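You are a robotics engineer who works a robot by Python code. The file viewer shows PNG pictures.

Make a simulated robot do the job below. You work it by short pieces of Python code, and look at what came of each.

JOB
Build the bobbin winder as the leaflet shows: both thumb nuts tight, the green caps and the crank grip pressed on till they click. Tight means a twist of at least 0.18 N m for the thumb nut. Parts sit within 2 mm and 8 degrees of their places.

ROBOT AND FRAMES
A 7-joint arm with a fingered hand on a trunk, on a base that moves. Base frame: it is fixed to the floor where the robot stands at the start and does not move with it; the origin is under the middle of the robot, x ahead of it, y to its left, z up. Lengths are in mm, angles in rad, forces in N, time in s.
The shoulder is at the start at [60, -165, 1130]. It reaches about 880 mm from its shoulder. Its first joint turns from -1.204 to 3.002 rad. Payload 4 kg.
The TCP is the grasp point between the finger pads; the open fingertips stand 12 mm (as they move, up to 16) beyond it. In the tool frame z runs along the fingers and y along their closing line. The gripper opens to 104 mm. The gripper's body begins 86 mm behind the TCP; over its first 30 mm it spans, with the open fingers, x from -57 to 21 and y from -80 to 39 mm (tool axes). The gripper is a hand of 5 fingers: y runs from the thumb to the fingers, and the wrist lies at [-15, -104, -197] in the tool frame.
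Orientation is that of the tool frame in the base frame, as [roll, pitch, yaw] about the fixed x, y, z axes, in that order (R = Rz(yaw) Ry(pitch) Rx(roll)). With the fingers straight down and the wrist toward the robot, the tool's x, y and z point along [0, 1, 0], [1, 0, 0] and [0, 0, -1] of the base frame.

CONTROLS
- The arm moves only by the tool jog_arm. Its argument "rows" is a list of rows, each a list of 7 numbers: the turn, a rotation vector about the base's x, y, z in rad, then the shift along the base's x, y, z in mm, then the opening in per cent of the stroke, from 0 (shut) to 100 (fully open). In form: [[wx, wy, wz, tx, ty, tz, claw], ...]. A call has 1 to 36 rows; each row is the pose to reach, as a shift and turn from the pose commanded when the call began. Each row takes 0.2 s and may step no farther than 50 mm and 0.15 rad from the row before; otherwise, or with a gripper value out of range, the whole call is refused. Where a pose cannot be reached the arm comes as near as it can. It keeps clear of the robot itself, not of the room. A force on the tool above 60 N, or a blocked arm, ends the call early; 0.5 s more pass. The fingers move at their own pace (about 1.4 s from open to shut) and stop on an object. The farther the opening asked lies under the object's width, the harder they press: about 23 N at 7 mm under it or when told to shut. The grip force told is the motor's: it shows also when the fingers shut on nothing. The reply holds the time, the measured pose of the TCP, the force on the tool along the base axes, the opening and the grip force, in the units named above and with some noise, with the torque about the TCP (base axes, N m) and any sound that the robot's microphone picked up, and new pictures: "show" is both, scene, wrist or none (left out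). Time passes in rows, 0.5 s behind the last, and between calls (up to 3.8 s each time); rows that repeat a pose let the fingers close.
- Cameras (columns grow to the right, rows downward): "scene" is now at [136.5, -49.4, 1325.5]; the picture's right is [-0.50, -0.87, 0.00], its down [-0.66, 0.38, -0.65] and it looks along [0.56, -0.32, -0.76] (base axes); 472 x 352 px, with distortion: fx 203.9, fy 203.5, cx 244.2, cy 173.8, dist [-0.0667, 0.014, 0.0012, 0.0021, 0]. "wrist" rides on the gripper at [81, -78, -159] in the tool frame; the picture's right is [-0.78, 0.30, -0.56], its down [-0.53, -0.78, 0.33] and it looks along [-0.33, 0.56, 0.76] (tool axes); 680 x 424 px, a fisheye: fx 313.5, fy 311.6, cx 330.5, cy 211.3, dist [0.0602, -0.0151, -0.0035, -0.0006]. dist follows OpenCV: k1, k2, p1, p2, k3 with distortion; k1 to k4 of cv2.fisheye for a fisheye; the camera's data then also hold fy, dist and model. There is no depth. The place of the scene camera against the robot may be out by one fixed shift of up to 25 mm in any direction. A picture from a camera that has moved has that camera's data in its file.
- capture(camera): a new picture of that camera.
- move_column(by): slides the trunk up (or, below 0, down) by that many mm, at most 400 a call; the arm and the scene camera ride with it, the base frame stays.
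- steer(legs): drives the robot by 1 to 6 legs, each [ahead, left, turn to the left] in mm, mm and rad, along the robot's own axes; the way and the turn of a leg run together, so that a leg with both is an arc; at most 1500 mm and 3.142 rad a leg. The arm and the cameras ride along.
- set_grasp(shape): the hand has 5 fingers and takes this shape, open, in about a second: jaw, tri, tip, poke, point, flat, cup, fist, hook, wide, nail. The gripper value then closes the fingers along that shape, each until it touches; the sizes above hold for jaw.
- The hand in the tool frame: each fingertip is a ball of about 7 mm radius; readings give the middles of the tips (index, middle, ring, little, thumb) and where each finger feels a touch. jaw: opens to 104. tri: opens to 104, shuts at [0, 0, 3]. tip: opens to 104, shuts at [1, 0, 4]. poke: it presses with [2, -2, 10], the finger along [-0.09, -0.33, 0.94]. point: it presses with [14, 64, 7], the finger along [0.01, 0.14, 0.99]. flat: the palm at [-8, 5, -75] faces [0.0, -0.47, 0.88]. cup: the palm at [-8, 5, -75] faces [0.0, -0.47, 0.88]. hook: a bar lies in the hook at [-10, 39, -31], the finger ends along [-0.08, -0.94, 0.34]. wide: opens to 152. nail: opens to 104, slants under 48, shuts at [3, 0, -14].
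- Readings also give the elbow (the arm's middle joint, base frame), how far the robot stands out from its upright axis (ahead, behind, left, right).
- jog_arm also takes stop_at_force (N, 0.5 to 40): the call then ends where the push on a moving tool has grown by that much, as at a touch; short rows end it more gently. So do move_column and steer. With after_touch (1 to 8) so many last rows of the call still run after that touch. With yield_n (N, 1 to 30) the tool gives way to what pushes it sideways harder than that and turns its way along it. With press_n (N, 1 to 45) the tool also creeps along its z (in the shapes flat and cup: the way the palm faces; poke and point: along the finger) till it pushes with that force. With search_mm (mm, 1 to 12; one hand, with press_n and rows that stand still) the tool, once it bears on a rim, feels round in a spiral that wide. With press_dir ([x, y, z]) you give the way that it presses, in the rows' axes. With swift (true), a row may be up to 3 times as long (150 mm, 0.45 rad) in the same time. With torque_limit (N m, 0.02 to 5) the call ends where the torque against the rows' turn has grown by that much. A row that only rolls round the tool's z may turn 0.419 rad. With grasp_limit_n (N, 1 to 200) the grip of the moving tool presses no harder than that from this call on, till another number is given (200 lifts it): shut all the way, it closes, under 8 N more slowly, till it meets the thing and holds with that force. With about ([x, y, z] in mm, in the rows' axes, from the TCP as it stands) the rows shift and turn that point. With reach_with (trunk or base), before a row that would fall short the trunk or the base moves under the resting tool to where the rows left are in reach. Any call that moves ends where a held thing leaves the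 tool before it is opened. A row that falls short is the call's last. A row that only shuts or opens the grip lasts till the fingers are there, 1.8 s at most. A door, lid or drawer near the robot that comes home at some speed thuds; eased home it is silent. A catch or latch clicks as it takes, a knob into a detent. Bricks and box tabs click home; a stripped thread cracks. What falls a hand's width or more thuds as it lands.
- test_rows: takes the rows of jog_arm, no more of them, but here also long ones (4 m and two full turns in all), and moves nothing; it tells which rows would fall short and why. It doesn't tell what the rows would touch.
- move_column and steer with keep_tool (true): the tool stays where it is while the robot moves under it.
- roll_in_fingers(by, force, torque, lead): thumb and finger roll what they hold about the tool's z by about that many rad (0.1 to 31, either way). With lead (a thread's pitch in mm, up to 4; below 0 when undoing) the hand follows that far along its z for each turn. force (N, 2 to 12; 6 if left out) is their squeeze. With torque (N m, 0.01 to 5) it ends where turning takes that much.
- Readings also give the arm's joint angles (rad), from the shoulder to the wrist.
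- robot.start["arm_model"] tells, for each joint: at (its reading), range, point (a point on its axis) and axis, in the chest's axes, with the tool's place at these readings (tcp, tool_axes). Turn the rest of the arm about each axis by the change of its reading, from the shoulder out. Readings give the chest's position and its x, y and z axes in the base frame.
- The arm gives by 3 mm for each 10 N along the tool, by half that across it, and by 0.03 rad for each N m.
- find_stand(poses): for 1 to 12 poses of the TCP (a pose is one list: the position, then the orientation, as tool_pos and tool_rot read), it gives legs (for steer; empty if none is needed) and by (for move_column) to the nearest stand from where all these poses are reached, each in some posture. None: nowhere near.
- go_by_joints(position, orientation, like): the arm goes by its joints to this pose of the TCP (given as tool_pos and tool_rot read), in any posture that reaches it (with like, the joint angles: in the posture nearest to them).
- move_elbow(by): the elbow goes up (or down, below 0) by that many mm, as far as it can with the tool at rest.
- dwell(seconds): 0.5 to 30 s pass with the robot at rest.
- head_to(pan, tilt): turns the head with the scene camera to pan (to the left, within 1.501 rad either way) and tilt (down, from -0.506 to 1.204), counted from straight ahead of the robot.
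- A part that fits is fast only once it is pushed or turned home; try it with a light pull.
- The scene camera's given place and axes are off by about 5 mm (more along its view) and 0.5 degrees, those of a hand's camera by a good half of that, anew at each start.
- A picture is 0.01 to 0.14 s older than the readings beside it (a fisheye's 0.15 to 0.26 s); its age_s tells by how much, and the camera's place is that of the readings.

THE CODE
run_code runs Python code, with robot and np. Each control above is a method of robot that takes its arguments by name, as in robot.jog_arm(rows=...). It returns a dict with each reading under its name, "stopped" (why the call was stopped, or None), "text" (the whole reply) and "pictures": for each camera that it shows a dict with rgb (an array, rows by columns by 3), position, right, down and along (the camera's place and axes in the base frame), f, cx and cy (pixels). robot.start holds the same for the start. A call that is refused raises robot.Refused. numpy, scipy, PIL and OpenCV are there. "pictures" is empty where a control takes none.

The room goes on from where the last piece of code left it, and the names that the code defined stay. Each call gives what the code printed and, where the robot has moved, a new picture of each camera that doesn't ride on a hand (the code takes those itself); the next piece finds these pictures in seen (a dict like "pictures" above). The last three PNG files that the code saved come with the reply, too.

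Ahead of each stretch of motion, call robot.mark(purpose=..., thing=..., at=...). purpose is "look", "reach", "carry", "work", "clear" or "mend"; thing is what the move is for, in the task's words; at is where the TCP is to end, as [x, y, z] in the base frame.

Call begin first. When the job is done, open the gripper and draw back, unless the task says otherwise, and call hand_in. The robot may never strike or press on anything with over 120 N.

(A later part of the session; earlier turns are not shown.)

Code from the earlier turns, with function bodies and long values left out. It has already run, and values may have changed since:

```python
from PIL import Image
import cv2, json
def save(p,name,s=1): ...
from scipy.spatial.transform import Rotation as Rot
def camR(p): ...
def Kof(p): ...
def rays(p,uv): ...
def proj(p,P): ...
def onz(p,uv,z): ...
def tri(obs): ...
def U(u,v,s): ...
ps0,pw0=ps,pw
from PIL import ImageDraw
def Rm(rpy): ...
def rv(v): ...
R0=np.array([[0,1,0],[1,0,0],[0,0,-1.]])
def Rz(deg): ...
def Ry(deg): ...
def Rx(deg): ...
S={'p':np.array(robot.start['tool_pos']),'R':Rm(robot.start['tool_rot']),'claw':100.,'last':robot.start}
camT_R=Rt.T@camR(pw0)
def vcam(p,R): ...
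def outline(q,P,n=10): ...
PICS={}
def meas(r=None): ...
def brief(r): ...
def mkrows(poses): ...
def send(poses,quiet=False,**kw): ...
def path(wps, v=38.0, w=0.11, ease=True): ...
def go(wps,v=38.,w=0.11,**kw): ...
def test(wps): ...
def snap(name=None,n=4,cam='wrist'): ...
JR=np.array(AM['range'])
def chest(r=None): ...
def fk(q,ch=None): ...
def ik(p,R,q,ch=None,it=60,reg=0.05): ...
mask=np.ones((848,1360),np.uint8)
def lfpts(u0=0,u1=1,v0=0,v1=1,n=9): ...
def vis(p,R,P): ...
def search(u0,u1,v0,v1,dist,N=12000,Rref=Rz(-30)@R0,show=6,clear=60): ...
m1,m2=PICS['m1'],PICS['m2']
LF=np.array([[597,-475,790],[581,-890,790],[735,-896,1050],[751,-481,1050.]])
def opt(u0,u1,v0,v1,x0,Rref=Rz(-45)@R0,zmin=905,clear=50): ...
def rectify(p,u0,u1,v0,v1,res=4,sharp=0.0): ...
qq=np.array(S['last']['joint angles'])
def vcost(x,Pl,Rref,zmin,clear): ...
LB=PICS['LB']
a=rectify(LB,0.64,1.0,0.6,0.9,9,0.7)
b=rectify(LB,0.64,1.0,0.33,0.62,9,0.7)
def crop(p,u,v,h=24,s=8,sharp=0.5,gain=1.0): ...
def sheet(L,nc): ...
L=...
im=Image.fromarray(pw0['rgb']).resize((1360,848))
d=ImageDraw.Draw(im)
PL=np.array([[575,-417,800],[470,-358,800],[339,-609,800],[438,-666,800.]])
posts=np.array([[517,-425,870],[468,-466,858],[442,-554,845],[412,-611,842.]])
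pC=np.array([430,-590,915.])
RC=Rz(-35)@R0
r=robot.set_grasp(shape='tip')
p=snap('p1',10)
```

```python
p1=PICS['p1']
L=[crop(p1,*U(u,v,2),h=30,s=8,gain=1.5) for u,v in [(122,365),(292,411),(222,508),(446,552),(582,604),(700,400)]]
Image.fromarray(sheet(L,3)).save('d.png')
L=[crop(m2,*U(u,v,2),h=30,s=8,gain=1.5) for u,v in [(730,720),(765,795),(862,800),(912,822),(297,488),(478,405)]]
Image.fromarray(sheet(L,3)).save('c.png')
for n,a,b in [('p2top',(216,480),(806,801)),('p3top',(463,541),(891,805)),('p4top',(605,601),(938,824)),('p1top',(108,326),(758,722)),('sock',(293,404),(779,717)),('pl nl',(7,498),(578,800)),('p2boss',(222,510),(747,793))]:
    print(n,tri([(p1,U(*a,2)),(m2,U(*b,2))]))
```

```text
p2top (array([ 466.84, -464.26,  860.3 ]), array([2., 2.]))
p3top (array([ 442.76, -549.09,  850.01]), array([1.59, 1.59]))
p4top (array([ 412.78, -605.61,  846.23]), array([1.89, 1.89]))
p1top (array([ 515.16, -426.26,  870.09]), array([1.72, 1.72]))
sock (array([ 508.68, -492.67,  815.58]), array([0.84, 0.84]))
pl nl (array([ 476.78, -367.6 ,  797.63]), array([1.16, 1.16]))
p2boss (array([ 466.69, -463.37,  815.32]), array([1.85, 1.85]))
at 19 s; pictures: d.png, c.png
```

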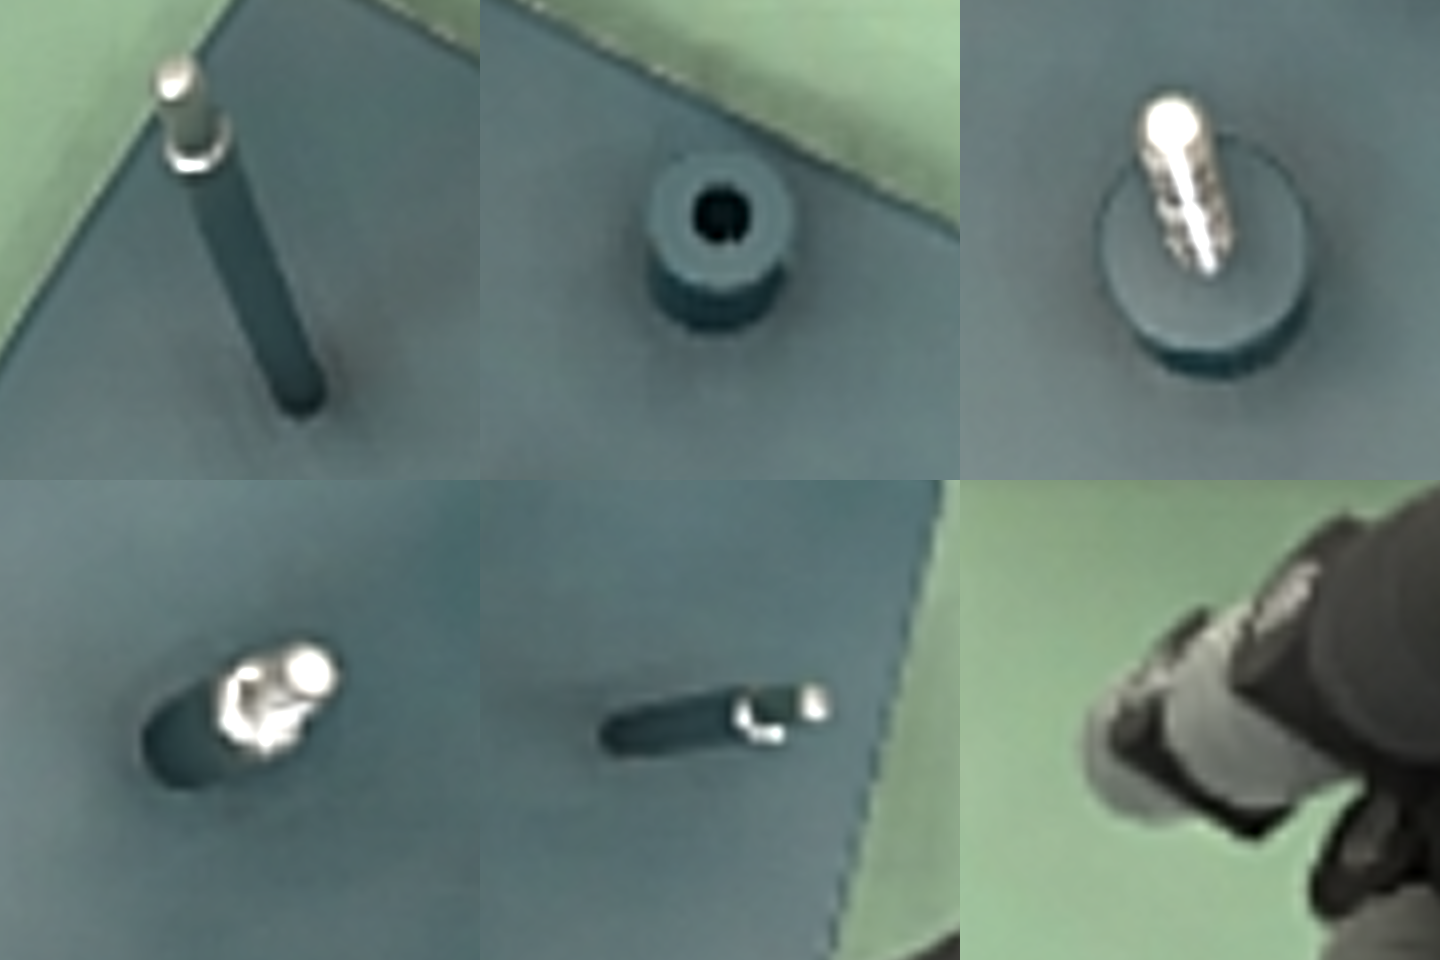

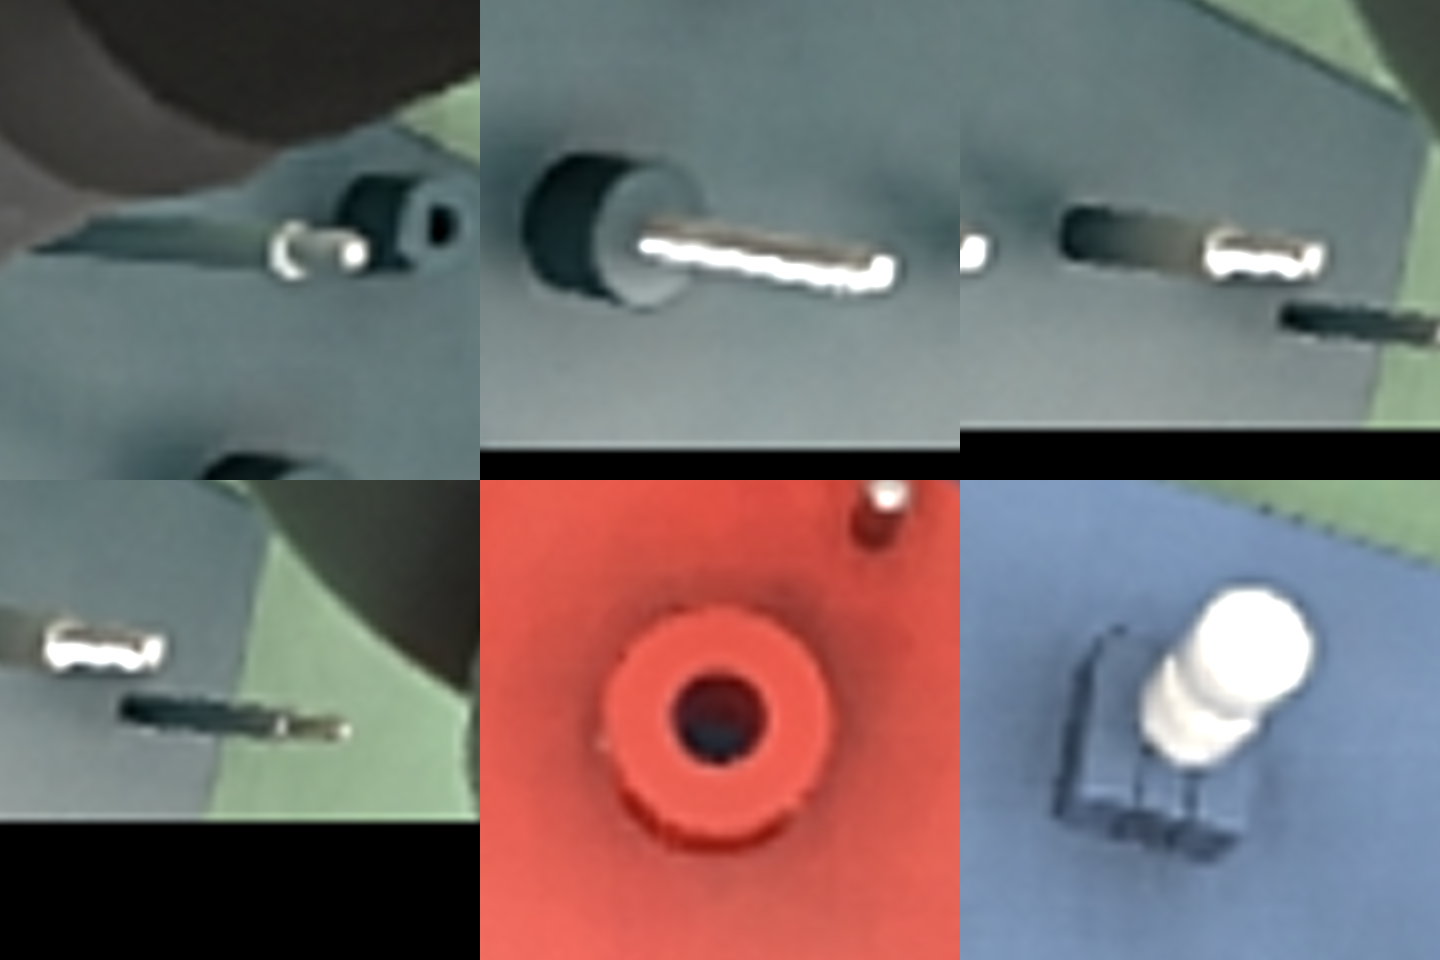

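```python
from scipy.optimize import least_squares
pw0['avg']=pw0['rgb'].astype(np.float32); pw0['tcp']=meas(robot.start); PICS['w0']=pw0
def circ(c,r,ang,Rn=None):
    L=np.stack([np.cos(ang),np.sin(ang),0*ang],1)*r
    return np.array(c)+(L if Rn is None else L@Rn.T)
def samp(img,uv):
    uv=uv.astype(np.float32); return cv2.remap(img,uv[...,0],uv[...,1],cv2.INTER_CUBIC)
def find_edges(p,uv,nrm,w=2.5,pol=None):
    t=np.arange(-w-1,w+1.01,0.25)
    prof=samp(p['avg'],uv[:,None,:]+t[None,:,None]*nrm[:,None,:])
    g=prof[:,4:]-prof[:,:-4]; tt=t[2:-2]
    g=np.linalg.norm(g,axis=2) if pol is None else np.maximum(g@np.array(pol,float),0)
    g=g*np.exp(-0.5*(tt/(w*1.2))**2)[None]**0.5
    i=np.clip(g.argmax(1),1,len(tt)-2); k=np.arange(len(i))
    a,b,c=g[k,i-1],g[k,i],g[k,i+1]; den=a-2*b+c
    off=tt[i]+0.25*np.clip(0.5*(a-c)/np.where(np.abs(den)<1e-6,-1e-6,den),-1,1)
    return uv+off[:,None]*nrm,b
def fitc(p,c,r,arc=None,fixr=False,ws=(3,2,1.5),pol=None,n=48,Rn=None):
    # fit x,y,(r) of a level circle at height c[2]; arc=(mid_deg,half_deg) list
    c=np.array(c,float)
    ang=np.linspace(0,2*np.pi,n,endpoint=False) if arc is None else np.concatenate([np.radians(np.linspace(m-h,m+h,max(4,int(n*h/180)))) for m,h in arc])
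    for w in ws:
        uv=proj(p,circ(c,r,ang,Rn)); tg=proj(p,circ(c,r,ang+0.01,Rn))-uv; nr=np.c_[tg[:,1],-tg[:,0]]; nr/=np.linalg.norm(nr,axis=1)[:,None]
        nr*=np.sign(((proj(p,circ(c,r*1.05,ang,Rn))-uv)*nr).sum(1))[:,None]
        e,b=find_edges(p,uv,nr,w,pol); wt=np.sqrt(np.clip(b/np.median(b),0,1.2))
        f=lambda x: ((proj(p,circ([x[0],x[1],c[2]],r if fixr else x[2],ang,Rn))-e)*nr).sum(1)*wt
        s=least_squares(f,np.r_[c[:2],r][:2 if fixr else 3],loss='cauchy',f_scale=0.3)
        c[:2]=s.x[:2]; r=r if fixr else s.x[2]
    return c,r,float(np.median(np.abs(s.fun)))
def away(p,c): d=np.array(c)-p['position']; return np.degrees(np.arctan2(d[1],d[0]))
# name: (z, r of a top circle, {view: pixel at 2x})
FE={'red':(799,20,{'w0':(475,493),'m1':(118,530)}),
'w1':(799,10,{'w0':(542,542),'m1':(241,630)}),
'd1':(797,14,{'w0':(598,581),'m1':(354,707)}),
'blk':(799,12,{'w0':(650,615),'m1':(467,771),'m2':(30,694)}),
'd2':(797,14,{'m1':(568,820),'m2':(157,730)}),
'w2':(799,10,{'m2':(293,754)}),
'yel':(799,12,{'w0':(784,701),'m2':(425,768)}),
'big':(794,15,{'w0':(681,532),'m1':(541,606),'m2':(64,487)}),
'nut1':(798,12.5,{'w0':(555,461),'m1':(280,472)}),
'nut2':(798,12.5,{'w0':(720,453),'m1':(628,459),'m2':(137,288)}),
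'bob':(800,10,{'w0':(761,474),'m1':(707,497),'m2':(252,296)}),
'hubT':(806,10,{'w0':(632,501),'m1':(430,551)}),
'spoolT':(845,18,{'w0':(631,397),'m1':(422,348)}),
'cap1':(800,8,{'w0':(538,364),'m1':(277,294)}),
'sock':(815,8,{'p1':(292,405),'m2':(779,717)}),
'boss':(815,11,{'p1':(222,510),'m2':(747,793)}),
}
OBS={}; T=[]
for n,(z,r_,vs) in FE.items():
    for v,uv in vs.items():
        p=PICS[v]; c0=onz(p,U(*uv,2),z)[0]
        c,rr,e=fitc(p,c0,r_); uvc=proj(p,c)[0]; OBS.setdefault(n,{})[v]=uvc
        print(n,v,c,round(rr,2),round(e,2))
        im=Image.fromarray(crop(p,*uvc,h=25,s=4)); d=ImageDraw.Draw(im)
        for q in (proj(p,circ(c,rr,np.linspace(0,6.28,30)))-uvc+25)*4: d.point([tuple(q)],fill='red');d.point([tuple(q+[1,0])],fill='red')
        d.text((2,2),n+' '+v); T.append(np.array(im))
Image.fromarray(sheet(T,7)).save('d.png')
```

```text
red w0 [541.92  81.67 799.  ] 21.45 0.12
red m1 [539.28  80.05 799.  ] 20.96 0.18
w1 w0 [534.96  11.61 799.  ] 10.04 0.12
w1 m1 [531.96   9.8  799.  ] 10.1 0.1
d1 w0 [529.69 -48.32 797.  ] 13.93 0.12
d1 m1 [525.89 -50.35 797.  ] 14.18 0.08
blk w0 [ 522.02 -106.54  799.  ] 12.26 0.09
blk m1 [ 519.47 -110.69  799.  ] 11.76 0.2
blk m2 [ 519.12 -110.9   799.  ] 11.86 0.21
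d2 m1 [ 513.3  -171.13  797.  ] 14.15 0.1
d2 m2 [ 512.98 -170.7   797.  ] 14.13 0.07
w2 m2 [ 506.78 -230.83  799.  ] 9.96 0.06
yel w0 [ 503.62 -286.74  799.  ] 12.97 0.1
yel m2 [ 500.81 -290.44  799.  ] 12.92 0.1
big w0 [ 615.28 -113.08  794.  ] 16.18 0.14
big m1 [ 612.24 -115.14  794.  ] 16.14 0.13
big m2 [ 611.48 -114.74  794.  ] 16.1 0.12
nut1 w0 [607.17  31.41 798.  ] 12.38 0.17
nut1 m1 [603.19  30.88 798.  ] 12.27 0.16
nut2 w0 [ 717.35 -125.31  798.  ] 12.52 0.12
nut2 m1 [ 714.41 -127.21  798.  ] 12.74 0.17
nut2 m2 [ 713.23 -125.94  798.  ] 12.65 0.2
bob w0 [ 724.09 -183.49  800.  ] 10.06 0.11
bob m1 [ 721.79 -186.65  800.  ] 10.78 0.17
bob m2 [ 720.35 -186.45  800.  ] 10.63 0.11
hubT w0 [606.15 -44.86 806.  ] 7.76 0.35
hubT m1 [605.59 -48.94 806.  ] 11.06 0.16
spoolT w0 [677.32   6.48 845.  ] 19.26 0.17
spoolT m1 [674.53   4.97 845.  ] 19.36 0.19
cap1 w0 [682.84  86.72 800.  ] 8.85 0.17
cap1 m1 [679.33  86.43 800.  ] 8.95 0.1
sock p1 [ 507.42 -491.94  815.  ] 7.58 0.15
sock m2 [ 509.68 -491.09  815.  ] 5.17 0.28
boss p1 [ 465.21 -462.98  815.  ] 10.06 0.16
boss m2 [ 467.98 -465.5   815.  ] 10.65 0.14
at 19 s; pictures: d.png
```

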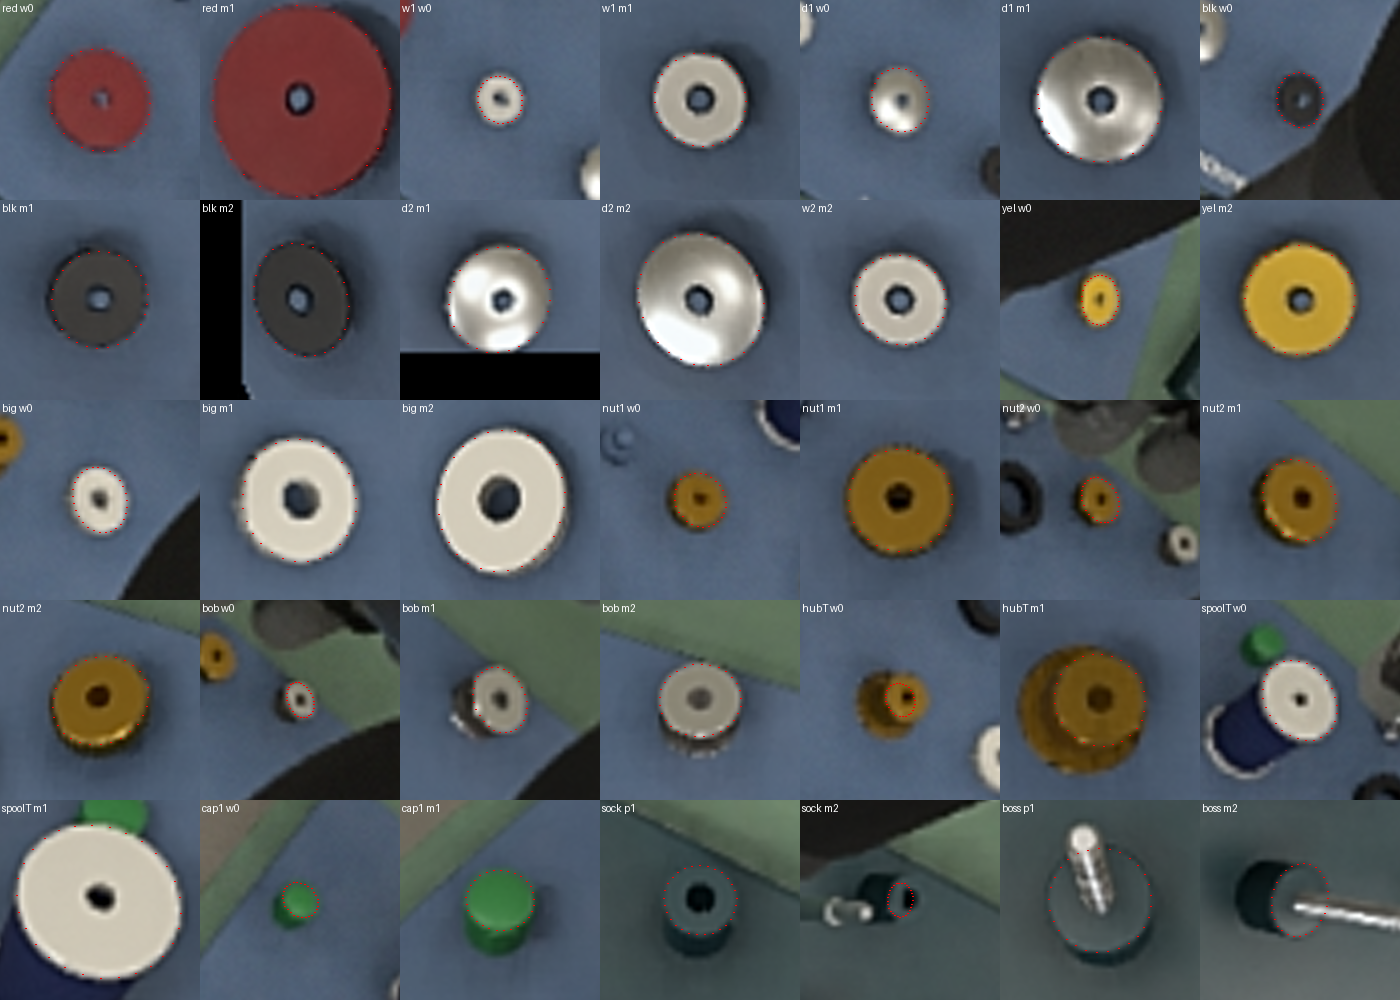

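```python
del OBS['hubT']; del OBS['w2']
c,rr,e=fitc(m2,onz(m2,U(779,717,2),815)[0],3.2,ws=(1.5,1)); OBS['sock']['m2']=proj(m2,c)[0]; print(c,rr)
c,rr,e=fitc(p1,onz(p1,U(292,405,2),815)[0],3.2,ws=(1.5,1)); OBS['sock']['p1']=proj(p1,c)[0]; print(c,rr)
def cpx(u,v,h,s,ct): return np.array(U(*ct,2))+(np.array([u,v])+.5)/s-h
OBS['p1top']={'p1':cpx(177,78,30,8,(122,365)),'m2':cpx(348,250,30,8,(730,720))}
OBS['p2top']={'p1':cpx(1172-960,122,30,8,(222,508)),'m2':cpx(882-480,270,30,8,(765,795))}
OBS['p3top']={'p1':cpx(309,672-480,30,8,(446,552)),'m2':cpx(1315-960,257,30,8,(862,800))}
OBS['p4top']={'p1':cpx(814-480,702-480,30,8,(582,604)),'m2':cpx(343,730-480,30,8,(912,822))}
res=3; Wl=np.linalg.norm(LF[1]-LF[0]);Hl=np.linalg.norm(LF[3]-LF[0])
RE={v:cv2.cvtColor(rectify(PICS[v],0,1,0,1,res),cv2.COLOR_RGB2GRAY) for v in ('LA','LB','p1','m2')}
nv,nu=RE['LA'].shape
def lf3(x,y): return LF[0]+x/(nu-1)*(LF[1]-LF[0])+(1-y/(nv-1))*(LF[3]-LF[0])
mk=cv2.erode(mask,np.ones((31,31),np.uint8))
def okv(v,P):
    uv=proj(PICS[v],P)[0]*2
    return 20<uv[0]<1340 and 20<uv[1]<828 and mk[int(uv[1]),int(uv[0])]>0
k=0
for ref in ('LA','LB'):
  cs=cv2.goodFeaturesToTrack(cv2.GaussianBlur(RE[ref],(0,0),3),150,0.03,45,blockSize=15).reshape(-1,2).astype(int)
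  for x,y in cs:
    h=24;sr=30
    if not(h+sr<x<nu-h-sr and h+sr<y<nv-h-sr) or not okv(ref,lf3(x,y)): continue
    if (ref=='LA')!=(x<nu*0.45): continue
    t=cv2.GaussianBlur(RE[ref],(0,0),2)[y-h:y+h+1,x-h:x+h+1]; o={ref:proj(PICS[ref],lf3(x,y))[0]}
    for v in RE:
        if v==ref or not okv(v,lf3(x,y)): continue
        M=cv2.matchTemplate(cv2.GaussianBlur(RE[v],(0,0),1.5)[y-h-sr:y+h+sr+1,x-h-sr:x+h+sr+1],t,cv2.TM_CCOEFF_NORMED)
        j,i=np.unravel_index(M.argmax(),M.shape)
        if M[j,i]>0.9 and 0<i<2*sr and 0<j<2*sr:
            dx=.5*(M[j,i-1]-M[j,i+1])/(M[j,i-1]-2*M[j,i]+M[j,i+1]); dy=.5*(M[j-1,i]-M[j+1,i])/(M[j-1,i]-2*M[j,i]+M[j+1,i])
            o[v]=proj(PICS[v],lf3(x+i+dx-sr,y+j+dy-sr))[0]
    if len(o)>1: OBS['lf%d'%k]=o;k+=1
print(k,{v:sum(v in o for o in OBS.values()) for v in PICS})
def corr(p,he,dv=np.zeros(6)):
    q=dict(p); tp,tR=p['tcp']; Rc=camR(p)
    q['position']=p['position']+tR@he[:3]+dv[:3]; M=rv(dv[3:])@Rc@rv(he[3:6]); q['right'],q['down'],q['along']=M.T
    return q
def ba(OBS,sp=0.4,sr=0.1,verbose=True,he0=None):
    views=sorted({v for o in OBS.values() for v in o}); names=list(OBS)
    X0=np.array([tri([(PICS[v],uv) for v,uv in OBS[n].items()])[0] for n in names])
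    idx={v:[i for i,n in enumerate(names) if v in OBS[n]] for v in views}; uvs={v:np.array([OBS[names[i]][v] for i in idx[v]]) for v in views}
    nV=len(views)
    def f(x):
        he=x[:6]; X=x[6+6*nV:].reshape(-1,3); out=[he[:3]/3,he[3:]/0.005]
        for j,v in enumerate(views):
            dv=x[6+6*j:12+6*j]; out+=[dv[:3]/sp,dv[3:]/np.radians(sr),((proj(corr(PICS[v],he,dv),X[idx[v]])-uvs[v])/0.25).ravel()]
        return np.concatenate(out)
    x0=np.r_[np.zeros(6+6*nV),X0.ravel()]; xs=np.r_[np.tile([1,1,1,.003,.003,.003],nV+1),np.ones(X0.size)]
    s=least_squares(f,x0,x_scale=xs,loss='soft_l1',f_scale=1.5,max_nfev=25)
    he=s.x[:6]; X=s.x[6+6*nV:].reshape(-1,3); cov=np.linalg.inv(s.jac.T@s.jac); sd=np.sqrt(np.diag(cov))
    print('he',he[:3],np.degrees(he[3:]),'sd',sd[:3],np.degrees(sd[3:6]))
    DV={}
    for j,v in enumerate(views):
        dv=s.x[6+6*j:12+6*j]; DV[v]=dv; e=np.linalg.norm(proj(corr(PICS[v],he,dv),X[idx[v]])-uvs[v],axis=1)
        if verbose: print(v,len(e),dv[:3],np.degrees(dv[3:]),'med',round(np.median(e),2),'max',round(e.max(),2))
    return he,dict(zip(names,X)),DV
HE,XP,DV=ba(OBS)
for n in XP:
    if not n.startswith('lf'): print(n,XP[n])
```

```text
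[ 509.45 -495.14  815.  ] 2.9501786618831045
[ 507.74 -492.06  815.  ] 3.0849010933973258
102 {'m1': 11, 'm2': 43, 's2': 0, 'LA': 85, 'LB': 65, 'p1': 76, 'w0': 11}
he [-2.68  1.95 -4.45] [-0.31  0.09  0.53] sd [1.09 0.78 1.69] [0.12 0.09 0.14]
LA 85 [0.12 0.92 0.2 ] [ 0.19 -0.04  0.02] med 0.04 max 0.46
LB 65 [-0.02 -0.09 -0.05] [-0.12  0.11  0.32] med 0.03 max 0.24
m1 11 [ 0.18 -0.07 -0.37] [ 0.01 -0.05  0.  ] med 0.1 max 0.25
m2 43 [-0.07  0.1   0.07] [-0.05  0.02 -0.01] med 0.08 max 0.3
p1 76 [-0.14 -0.47 -0.08] [ 0.09 -0.05 -0.18] med 0.05 max 0.18
w0 11 [-0.06 -0.07  0.19] [-0.09  0.02 -0.06] med 0.14 max 0.54
red [542.38  77.49 804.62]
w1 [534.4    7.65 804.72]
d1 [527.81 -51.86 803.78]
blk [ 520.79 -112.67  801.94]
d2 [ 514.02 -172.88  800.77]
yel [ 500.38 -293.14  800.95]
big [ 613.35 -117.97  798.33]
nut1 [604.61  27.46 807.4 ]
nut2 [ 714.49 -130.66  803.5 ]
bob [ 722.26 -190.86  803.31]
spoolT [675.43   1.21 851.75]
cap1 [680.08  81.31 809.41]
sock [ 507.49 -496.13  820.58]
boss [ 465.91 -466.65  819.74]
p1top [ 514.99 -429.31  874.64]
p2top [ 465.94 -466.8   864.91]
p3top [ 441.19 -551.91  853.91]
p4top [ 410.38 -607.51  850.67]
at 19 s; pictures: none, as the robot has not moved
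```

```python
for v in ('w0','m1','m2','LA','LB','p1'):
    p=PICS[v]; tp,tR=p['tcp']; print(v,tR.T@(p['position']-tp),np.degrees(Rot.from_matrix(camT_R.T@tR.T@camR(p)).as_rotvec()))
r=robot.capture(camera='wrist'); print(r['text'], r['taken'])
def sph(p,c,r,n=60):
    d=c-p['position']; D=np.linalg.norm(d); d=d/D; a=np.cross(d,[0,0,1.]);a/=np.linalg.norm(a);b=np.cross(d,a)
    t=np.linspace(0,2*np.pi,n); rr=r*np.sqrt(1-(r/D)**2)
    return proj(p,c-d*r*r/D+rr*(np.outer(np.cos(t),a)+np.outer(np.sin(t),b)))
def view(p,u,v,h,s,curves=(),gain=1.3):
    im=Image.fromarray(crop(p,u,v,h=h,s=s,gain=gain)); d=ImageDraw.Draw(im)
    for uv,col in curves:
        for q in (np.array(uv).reshape(-1,2)-[u,v]+h)*s-.5: d.ellipse([q[0]-1,q[1]-1,q[0]+1,q[1]+1],fill=col)
    return np.array(im)
T=[]
for v,ids in (('m2',(0,1,2)),('m2',(4,)),('p1',(0,)),('p1',(4,))):
    p=PICS[v]; tp,tR=p['tcp']; cv=[]
    for i in ids:
        c=tp+tR@np.array(p['tips'][i]); cv+=[(sph(p,c,7),'red'),(sph(corr(p,HE),c,7),'yellow')]
    u,vv=np.mean([c[0].mean(0) for c in cv],0); T.append(view(p,u,vv,36,9,cv))
Image.fromarray(sheet(T,2)).save('d.png')
```

```text
w0 [  81.96  -78.52 -159.21] [-0.  0.  0.]
m1 [  81.88  -78.55 -160.09] [-0.11  0.08 -0.07]
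m2 [  82.16  -77.36 -159.38] [-0.13 -0.1  -0.13]
LA [  79.4   -77.67 -158.42] [-0.09  0.03 -0.04]
LB [  80.85  -79.23 -159.21] [-0.19 -0.07 -0.11]
p1 [  82.05  -79.28 -158.07] [-0.03  0.07  0.02]
taken
at 21 s; pictures: d.png
```

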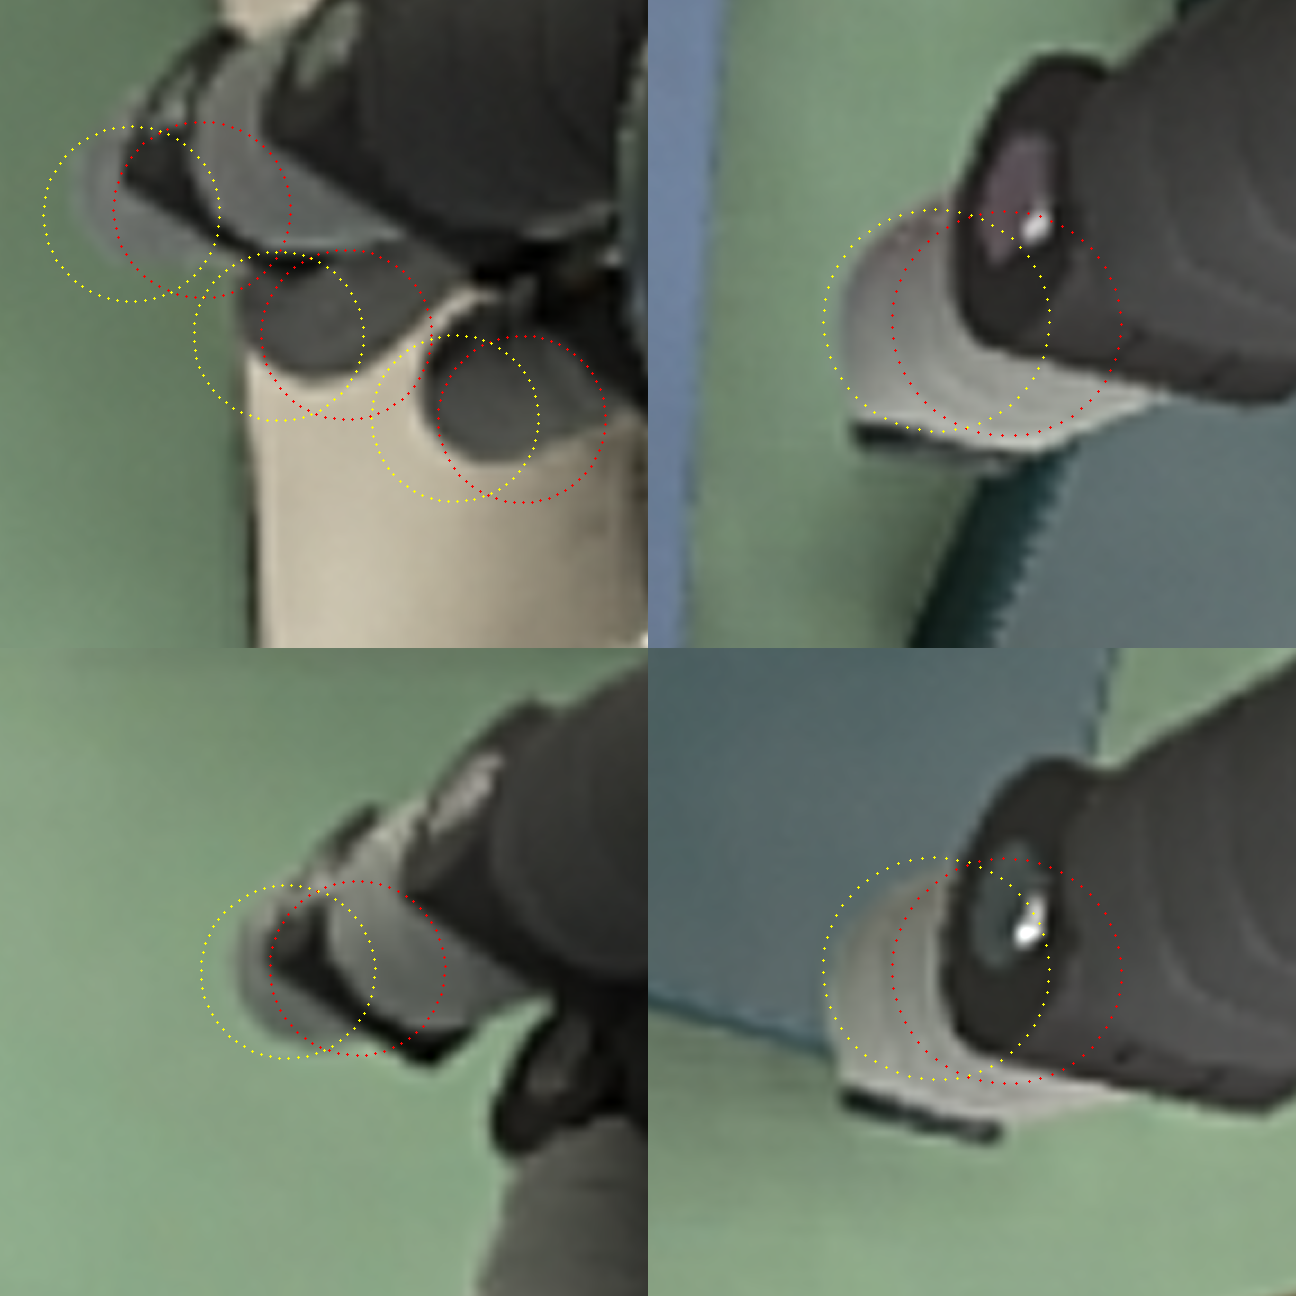

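```python
qq=np.array(S['last']['joint angles'])
for p_ in ([541,78,803],[680,81,803],[722,-190,800],[500,-293,800],[515,-429,810],[466,-467,825],[441,-552,830],[410,-607,815]):
    o=[]
    for yaw in (30,0,-20,-40,-60,-80,-120,-160):
        q,e,er,pts=ik(np.array(p_,float),Rz(yaw)@R0,qq,it=50); o.append(f"{yaw}:{'%.2f'%np.minimum(q-JR[:,0],JR[:,1]-q).min() if e<1 and er<.01 else 'X'}")
    print(p_,o)
robot.mark(purpose='reach',thing='red felt disc',at=[541,78,803])
r=robot.set_grasp(shape='tri'); S['last']=r; S['claw']=100.; brief(r); print(r['fingertips'])
```

```text
[541, 78, 803] ['30:0.53', '0:0.46', '-20:0.51', '-40:0.37', '-60:0.26', '-80:0.17', '-120:0.04', '-160:X']
[680, 81, 803] ['30:0.44', '0:0.51', '-20:0.40', '-40:0.26', '-60:X', '-80:X', '-120:X', '-160:X']
[722, -190, 800] ['30:X', '0:0.65', '-20:0.63', '-40:0.62', '-60:0.62', '-80:0.47', '-120:X', '-160:X']
[500, -293, 800] ['30:X', '0:0.50', '-20:0.36', '-40:0.37', '-60:0.40', '-80:0.27', '-120:0.15', '-160:0.11']
[515, -429, 810] ['30:X', '0:0.29', '-20:0.60', '-40:0.48', '-60:0.48', '-80:0.44', '-120:0.20', '-160:0.08']
[466, -467, 825] ['30:X', '0:0.12', '-20:0.64', '-40:0.51', '-60:0.49', '-80:0.45', '-120:0.18', '-160:0.07']
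[441, -552, 830] ['30:X', '0:X', '-20:0.43', '-40:0.64', '-60:0.55', '-80:0.57', '-120:0.25', '-160:0.09']
[410, -607, 815] ['30:X', '0:X', '-20:0.14', '-40:0.74', '-60:0.59', '-80:0.58', '-120:0.37', '-160:0.16']
t=22.3 pos=[ 427.3 -589.3  913.3] cmd-err=[-2.7  0.7 -1.7] rotErr=[0.05 0.07 0.06] F=[-0.8, 0.3, 0.6] T=[0.0, 0.0, 0.02] gap=94.0 gf=0.1 stop=None
[[8.0, 57.2, 4.1], [-10.7, 51.9, 4.4], [-25.1, -7.3, -55.9], [-35.3, -7.9, -62.3], [-0.4, -59.5, 1.2]]
at 23 s; pictures: scene
```

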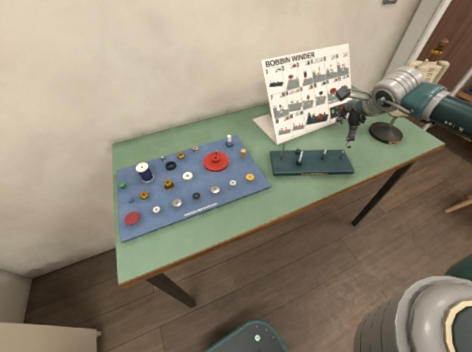

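```python
vs=('w0','m1','m2','LA','LB','p1')
camT_R=camT_R@rv(np.mean([Rot.from_matrix(camT_R.T@PICS[v]['tcp'][1].T@camR(PICS[v])).as_rotvec() for v in vs],0))
camT_p=np.mean([PICS[v]['tcp'][1].T@(PICS[v]['position']-PICS[v]['tcp'][0]) for v in vs],0); print(camT_p)
def toolof(p):
    R=camR(p)@camT_R.T; return p['position']-R@camT_p,R
def look(name,n=5):
    p=snap(name,n); p['tv']=toolof(p)
    print(name,'tool by cam',p['tv'][0],'minus reading',p['tv'][0]-p['tcp'][0],'minus cmd',p['tv'][0]-S['p'],'rot',np.degrees(Rot.from_matrix(p['tv'][1]@S['R'].T).as_rotvec()))
    return corr(p,HE)
Rm20=Rz(-20)@R0
r=go([([470,-400,925],Rz(-30)@R0,90),([520,-100,900],Rz(-22)@R0,70),([530,30,870],Rm20,62)],v=45)
print(r['fingertips'])
a1=look('a1'); save(a1,'w.png',2)
```

```text
[  81.38  -78.44 -159.06]
t=28.2 pos=[528.8  32.9 869.7] cmd-err=[-1.2  2.9 -0.3] rotErr=[-0.34 -0.1   0.02] F=[-0.7, 0.7, 0.7] T=[-0.03, 0.02, 0.02] gap=64.0 gf=0.0 stop=None | joints allow a turn about the tool's z of: [4.712, -1.396]
[[8.9, 40.5, 4.1], [-8.9, 39.4, 4.6], [-25.1, -7.3, -55.9], [-35.3, -7.9, -62.3], [1.2, -40.8, 2.2]]
a1 tool by cam [530.23  31.34 868.88] minus reading [ 1.43 -1.56 -0.82] minus cmd [ 0.23  1.34 -1.12] rot [-0.46 -0.02  0.  ]
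at 28 s; pictures: scene, w.png
```

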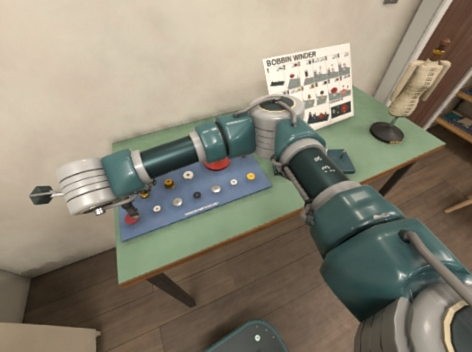

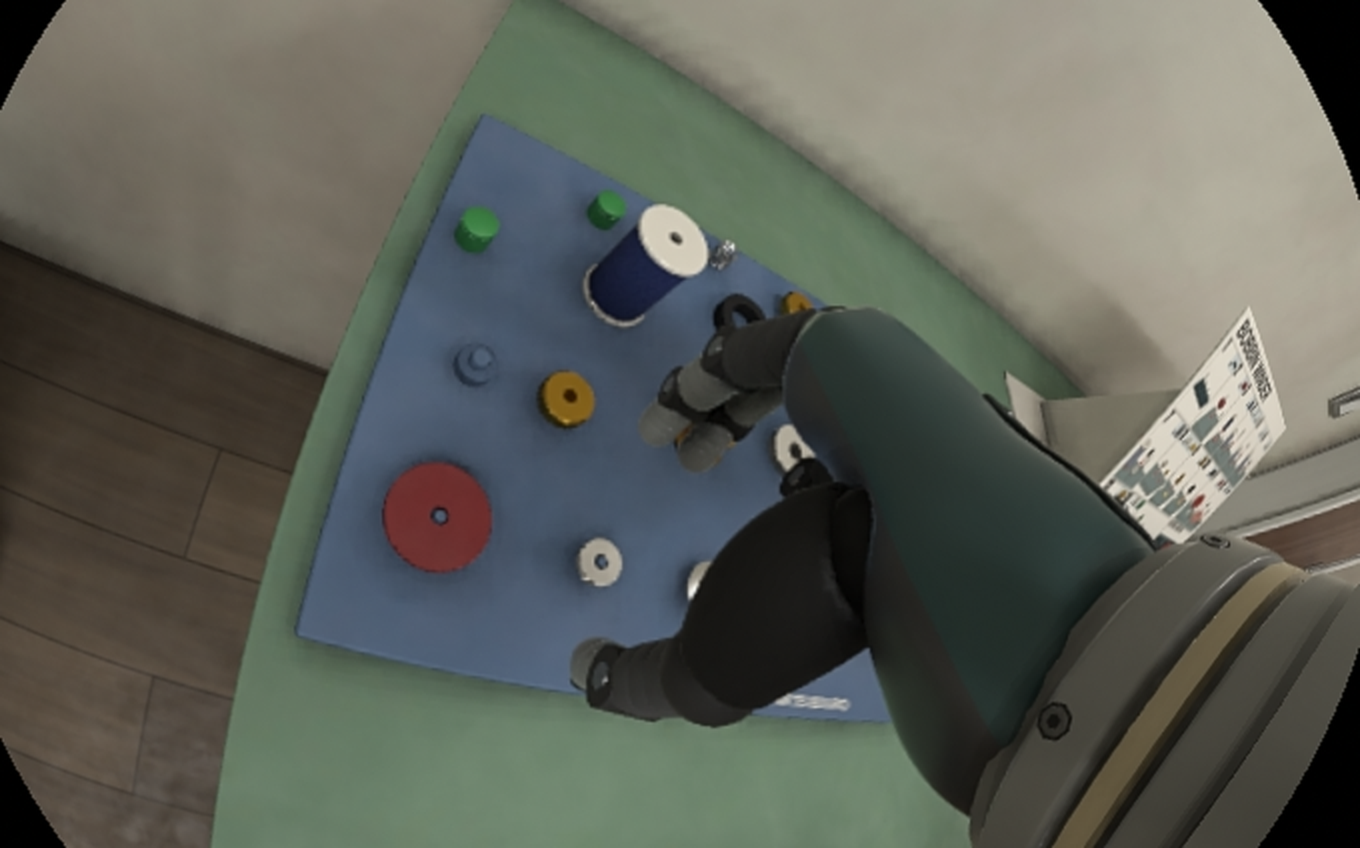

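```python
c,rr,e=fitc(a1,onz(a1,U(438,517,2),803)[0],21); print(c,rr,e)
r=go([([541,76,830],Rm20,60)],v=25)
a2=look('a2'); save(a2,'w.png',2)
c2,rr,e=fitc(a2,c,21,arc=[(away(a2,c)+60,100)]); print(c2,rr,e)
```

```text
[543.37  78.85 803.  ] 21.304365355221332 0.17806578775431153
t=30.0 pos=[538.8  77.2 830.8] cmd-err=[-2.2  1.2  0.8] rotErr=[-0.21 -0.08  0.13] F=[-0.2, -0.2, -0.7] T=[0.0, -0.04, 0.02] gap=61.3 gf=0.0 stop=None | joints allow a turn about the tool's z of: [4.712, -1.396]
a2 tool by cam [539.78  78.12 830.15] minus reading [ 0.98  0.92 -0.65] minus cmd [-1.22  2.12  0.15] rot [-0.23  0.    0.06]
[539.89  77.19 803.  ] 21.660900910206053 0.18982252255848342
at 30 s; pictures: scene, w.png
```

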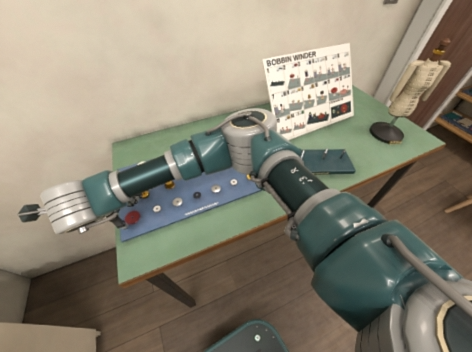

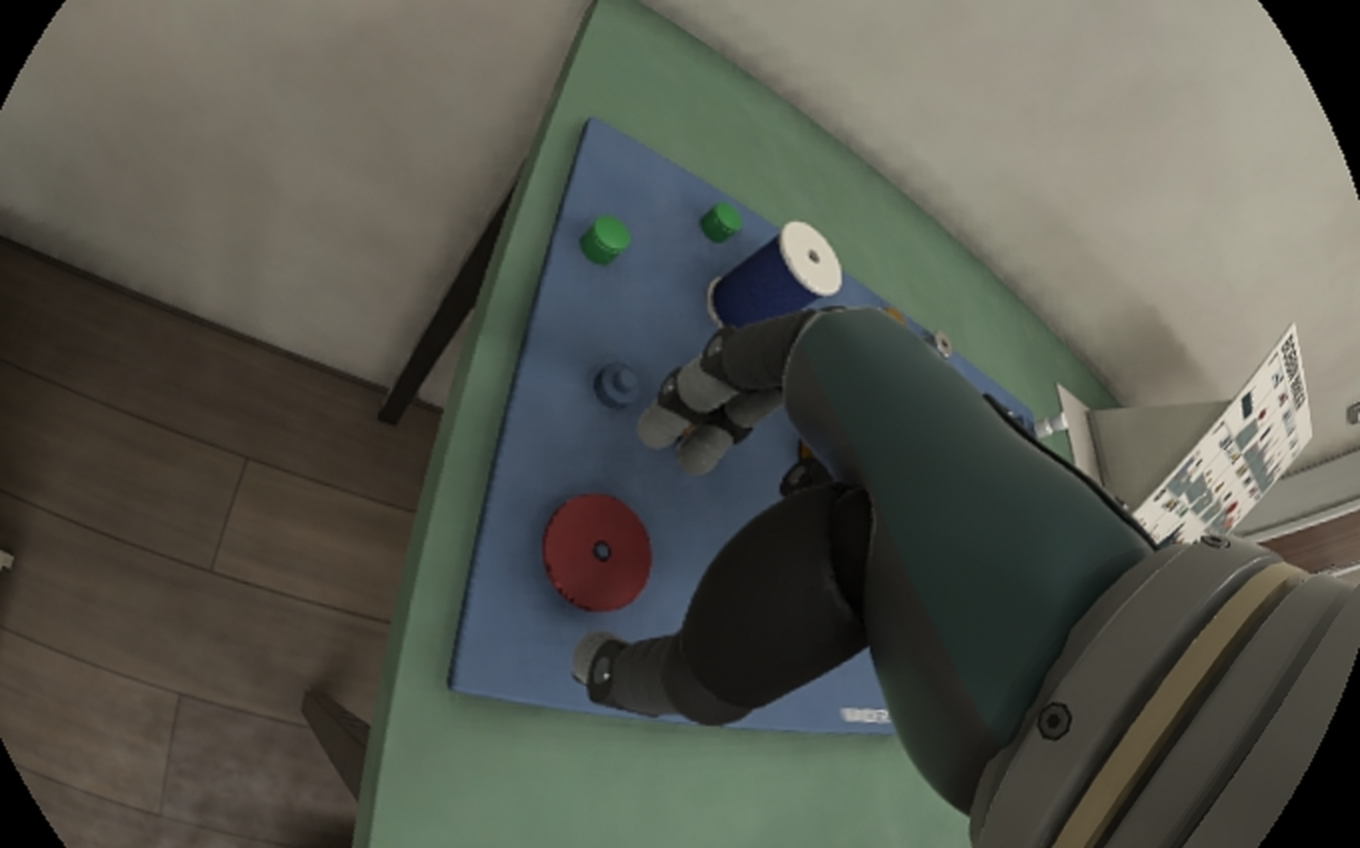

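```python
def addobs(n,v,c,r_,**kw):
    p=corr(PICS[v],HE); c,rr,e=fitc(p,c,r_,**kw); OBS.setdefault(n,{})[v]=proj(p,c)[0]; print(n,v,c,round(rr,2),round(e,2)); return c
def holeobs(n,v,uv2,z,r_,**kw):
    p=corr(PICS[v],HE); return addobs(n,v,onz(p,U(*uv2,2),z)[0],r_,ws=(1.5,1,1),**kw)
for v,uv in (('w0',(475,493)),('m1',(117,530)),('a1',(441,516)),('a2',(602,551))): holeobs('red',v,uv,804,3.3,pol=(1,0,0))
for v,uv in (('w0',(632,397)),('m1',(423,348)),('a1',(676,238)),('a2',(814,257))): holeobs('spoolT',v,uv,851,3.3,pol=(1,1,1))
for v,uv in (('w0',(556,461)),('m1',(280,472)),('a1',(571,396))): holeobs('nut1',v,uv,806,3,pol=(1,1,0))
for v,uv in (('w0',(543,542)),('m1',(241,630)),('a1',(602,562))): holeobs('w1',v,uv,804,3.3,pol=(1,1,1))
OBS['matfl']={'w0':U(561,299,2),'m1':U(357,196,2),'a1':U(485,114,2),'a2':U(592,118,2)}
OBS['matnl']={'w0':U(396,520,2),'a1':U(297,635,2),'a2':U(452,688,2)}
OBS['lfTL']={'m2':U(1029,162,2),'a1':U(1249,308,2),'a2':U(1295,324,2)}
print('camera-given'); HEa,XPa,DVa=ba(OBS,sp=1.0,sr=0.1)
PICS_c=PICS; PICS={}
for v,p in PICS_c.items():
    if p['model']!='fisheye': continue
    q=dict(p); q['position']=p['tcp'][0]+p['tcp'][1]@camT_p; q['right'],q['down'],q['along']=(p['tcp'][1]@camT_R).T; PICS[v]=q
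print('reading-given'); HEb,XPb,DVb=ba(OBS,sp=1.0,sr=0.1)
PICS=PICS_c
for v in DVa: print(v,'cam-reading',toolof(PICS[v])[0]-PICS[v]['tcp'][0])
```

```text
red w0 [543.65  78.08 804.  ] 4.5 0.09
red m1 [542.16  78.07 804.  ] 3.64 0.07
red a1 [543.49  78.48 804.  ] 3.58 0.12
red a2 [540.47  76.76 804.  ] 3.66 0.09
spoolT w0 [676.38   1.57 851.  ] 2.9 0.07
spoolT m1 [676.43   1.4  851.  ] 3.2 0.05
spoolT a1 [676.79   3.17 851.  ] 3.14 0.08
spoolT a2 [672.49   2.39 851.  ] 3.36 0.09
nut1 w0 [605.89  28.57 806.  ] 2.85 0.07
nut1 m1 [605.09  28.23 806.  ] 3.18 0.1
nut1 a1 [606.44  28.8  806.  ] 3.15 0.07
w1 w0 [535.19   8.53 804.  ] 2.79 0.16
w1 m1 [534.12   7.78 804.  ] 3.29 0.06
w1 a1 [535.63   8.97 804.  ] 3.36 0.08
camera-given
he [-1.81  1.63 -2.48] [-0.25  0.04  0.42] sd [1.59 1.29 2.47] [0.14 0.09 0.14]
LA 85 [0.08 1.16 0.18] [ 0.16 -0.04  0.02] med 0.03 max 0.47
LB 65 [-0.18 -0.03 -0.15] [-0.11  0.12  0.35] med 0.03 max 0.24
a1 7 [-1.   -1.38 -0.09] [ 0.06  0.03 -0.07] med 0.12 max 0.28
a2 5 [1.14 0.4  0.5 ] [ 0.02 -0.11  0.06] med 0.11 max 0.19
m1 12 [ 0.69  0.19 -1.4 ] [-0.02 -0.01 -0.04] med 0.07 max 0.25
m2 44 [ 0.14  0.66 -0.17] [-0.13  0.03 -0.01] med 0.06 max 0.31
p1 76 [-0.11 -1.28  0.08] [ 0.05 -0.08 -0.12] med 0.04 max 0.18
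w0 13 [-0.7  -0.07  0.79] [-0.07  0.07 -0.03] med 0.15 max 0.68
reading-given
he [-1.37  1.64 -0.2 ] [-0.2  -0.    0.19] sd [1.54 1.29 2.23] [0.13 0.09 0.13]
LA 85 [-0.4  -0.45 -0.03] [ 0.17 -0.06  0.01] med 0.04 max 0.47
LB 65 [-0.15  1.   -0.21] [-0.03  0.17  0.38] med 0.03 max 0.24
a1 7 [-0.62 -3.4  -0.67] [ 0.01  0.05 -0.06] med 0.13 max 0.27
a2 5 [0.88 0.51 0.21] [ 0.05 -0.09  0.03] med 0.11 max 0.17
m1 12 [ 0.24  0.44 -0.31] [-0.02 -0.01 -0.03] med 0.06 max 0.2
m2 44 [1.24 1.84 0.1 ] [-0.08  0.03  0.05] med 0.07 max 0.42
p1 76 [ 0.1  -0.76  0.07] [-0.01 -0.12 -0.17] med 0.05 max 0.22
w0 13 [-0.58 -0.05  0.68] [-0.03  0.05 -0.01] med 0.16 max 0.68
LA cam-reading [-0.62 -2.15 -0.39]
LB cam-reading [-0.55  1.07 -0.36]
a1 cam-reading [ 1.43 -1.56 -0.82]
a2 cam-reading [ 0.98  0.92 -0.65]
m1 cam-reading [-0.08  0.26  1.16]
m2 cam-reading [1.2  0.49 0.13]
p1 cam-reading [-0.16  0.87 -0.86]
w0 cam-reading [0.18 0.75 0.19]
at 30 s; pictures: none, as the robot has not moved
```

```python
HE=HEa; XP=XPa; DV=DVa
for n in XP:
    if not n.startswith('lf'): print(n,XP[n])
a2=corr(PICS['a2'],HE); tp,tR=toolof(PICS['a2']); print(PICS['a2']['tips'])
T=[]
for ids in ((0,1),(4,)):
    cv=[]
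    for i in ids:
        c=tp+tR@np.array(a2['tips'][i]); cv+=[(sph(a2,c,7),'yellow')]
    u,vv=np.mean([c[0].mean(0) for c in cv],0); T.append(view(a2,u,vv,32,10,cv,gain=1.6))
T.append(view(a2,*U(598,552,2),32*1.25,8,gain=1.6)); T.append(view(a2,*U(617,385,2),20,16,gain=1.6))
Image.fromarray(sheet(T,2)).save('d.png')
a2c=corr(PICS['a2'],HE,DV['a2']); print('red in tool',tR.T@(XP['red']-DV['a2'][:3]-tp))
```

```text
red [542.25  78.42 802.65]
w1 [534.53   8.64 801.53]
d1 [527.76 -51.03 800.36]
blk [ 520.73 -111.65  799.34]
d2 [ 514.1  -171.87  798.11]
yel [ 500.65 -292.32  798.56]
big [ 613.3  -116.74  795.77]
nut1 [604.95  29.02 804.44]
nut2 [ 714.44 -129.2   800.92]
bob [ 722.41 -189.38  800.68]
spoolT [676.41   2.5  848.2 ]
cap1 [680.42  82.82 805.18]
sock [ 508.21 -495.96  817.98]
boss [ 466.4  -466.53  817.07]
p1top [ 515.54 -428.83  872.07]
p2top [ 466.43 -466.63  862.33]
p3top [ 441.85 -552.1   851.45]
p4top [ 411.12 -607.93  848.34]
matfl [770.67  91.64 790.57]
matnl [492.43 123.02 788.12]
[[8.0, 39.3, 3.8], [-8.9, 39.4, 4.6], [-25.1, -7.3, -55.9], [-35.3, -7.9, -62.3], [0.7, -38.9, 2.7]]
red in tool [ 0.47  1.24 28.  ]
at 30 s; pictures: d.png
```

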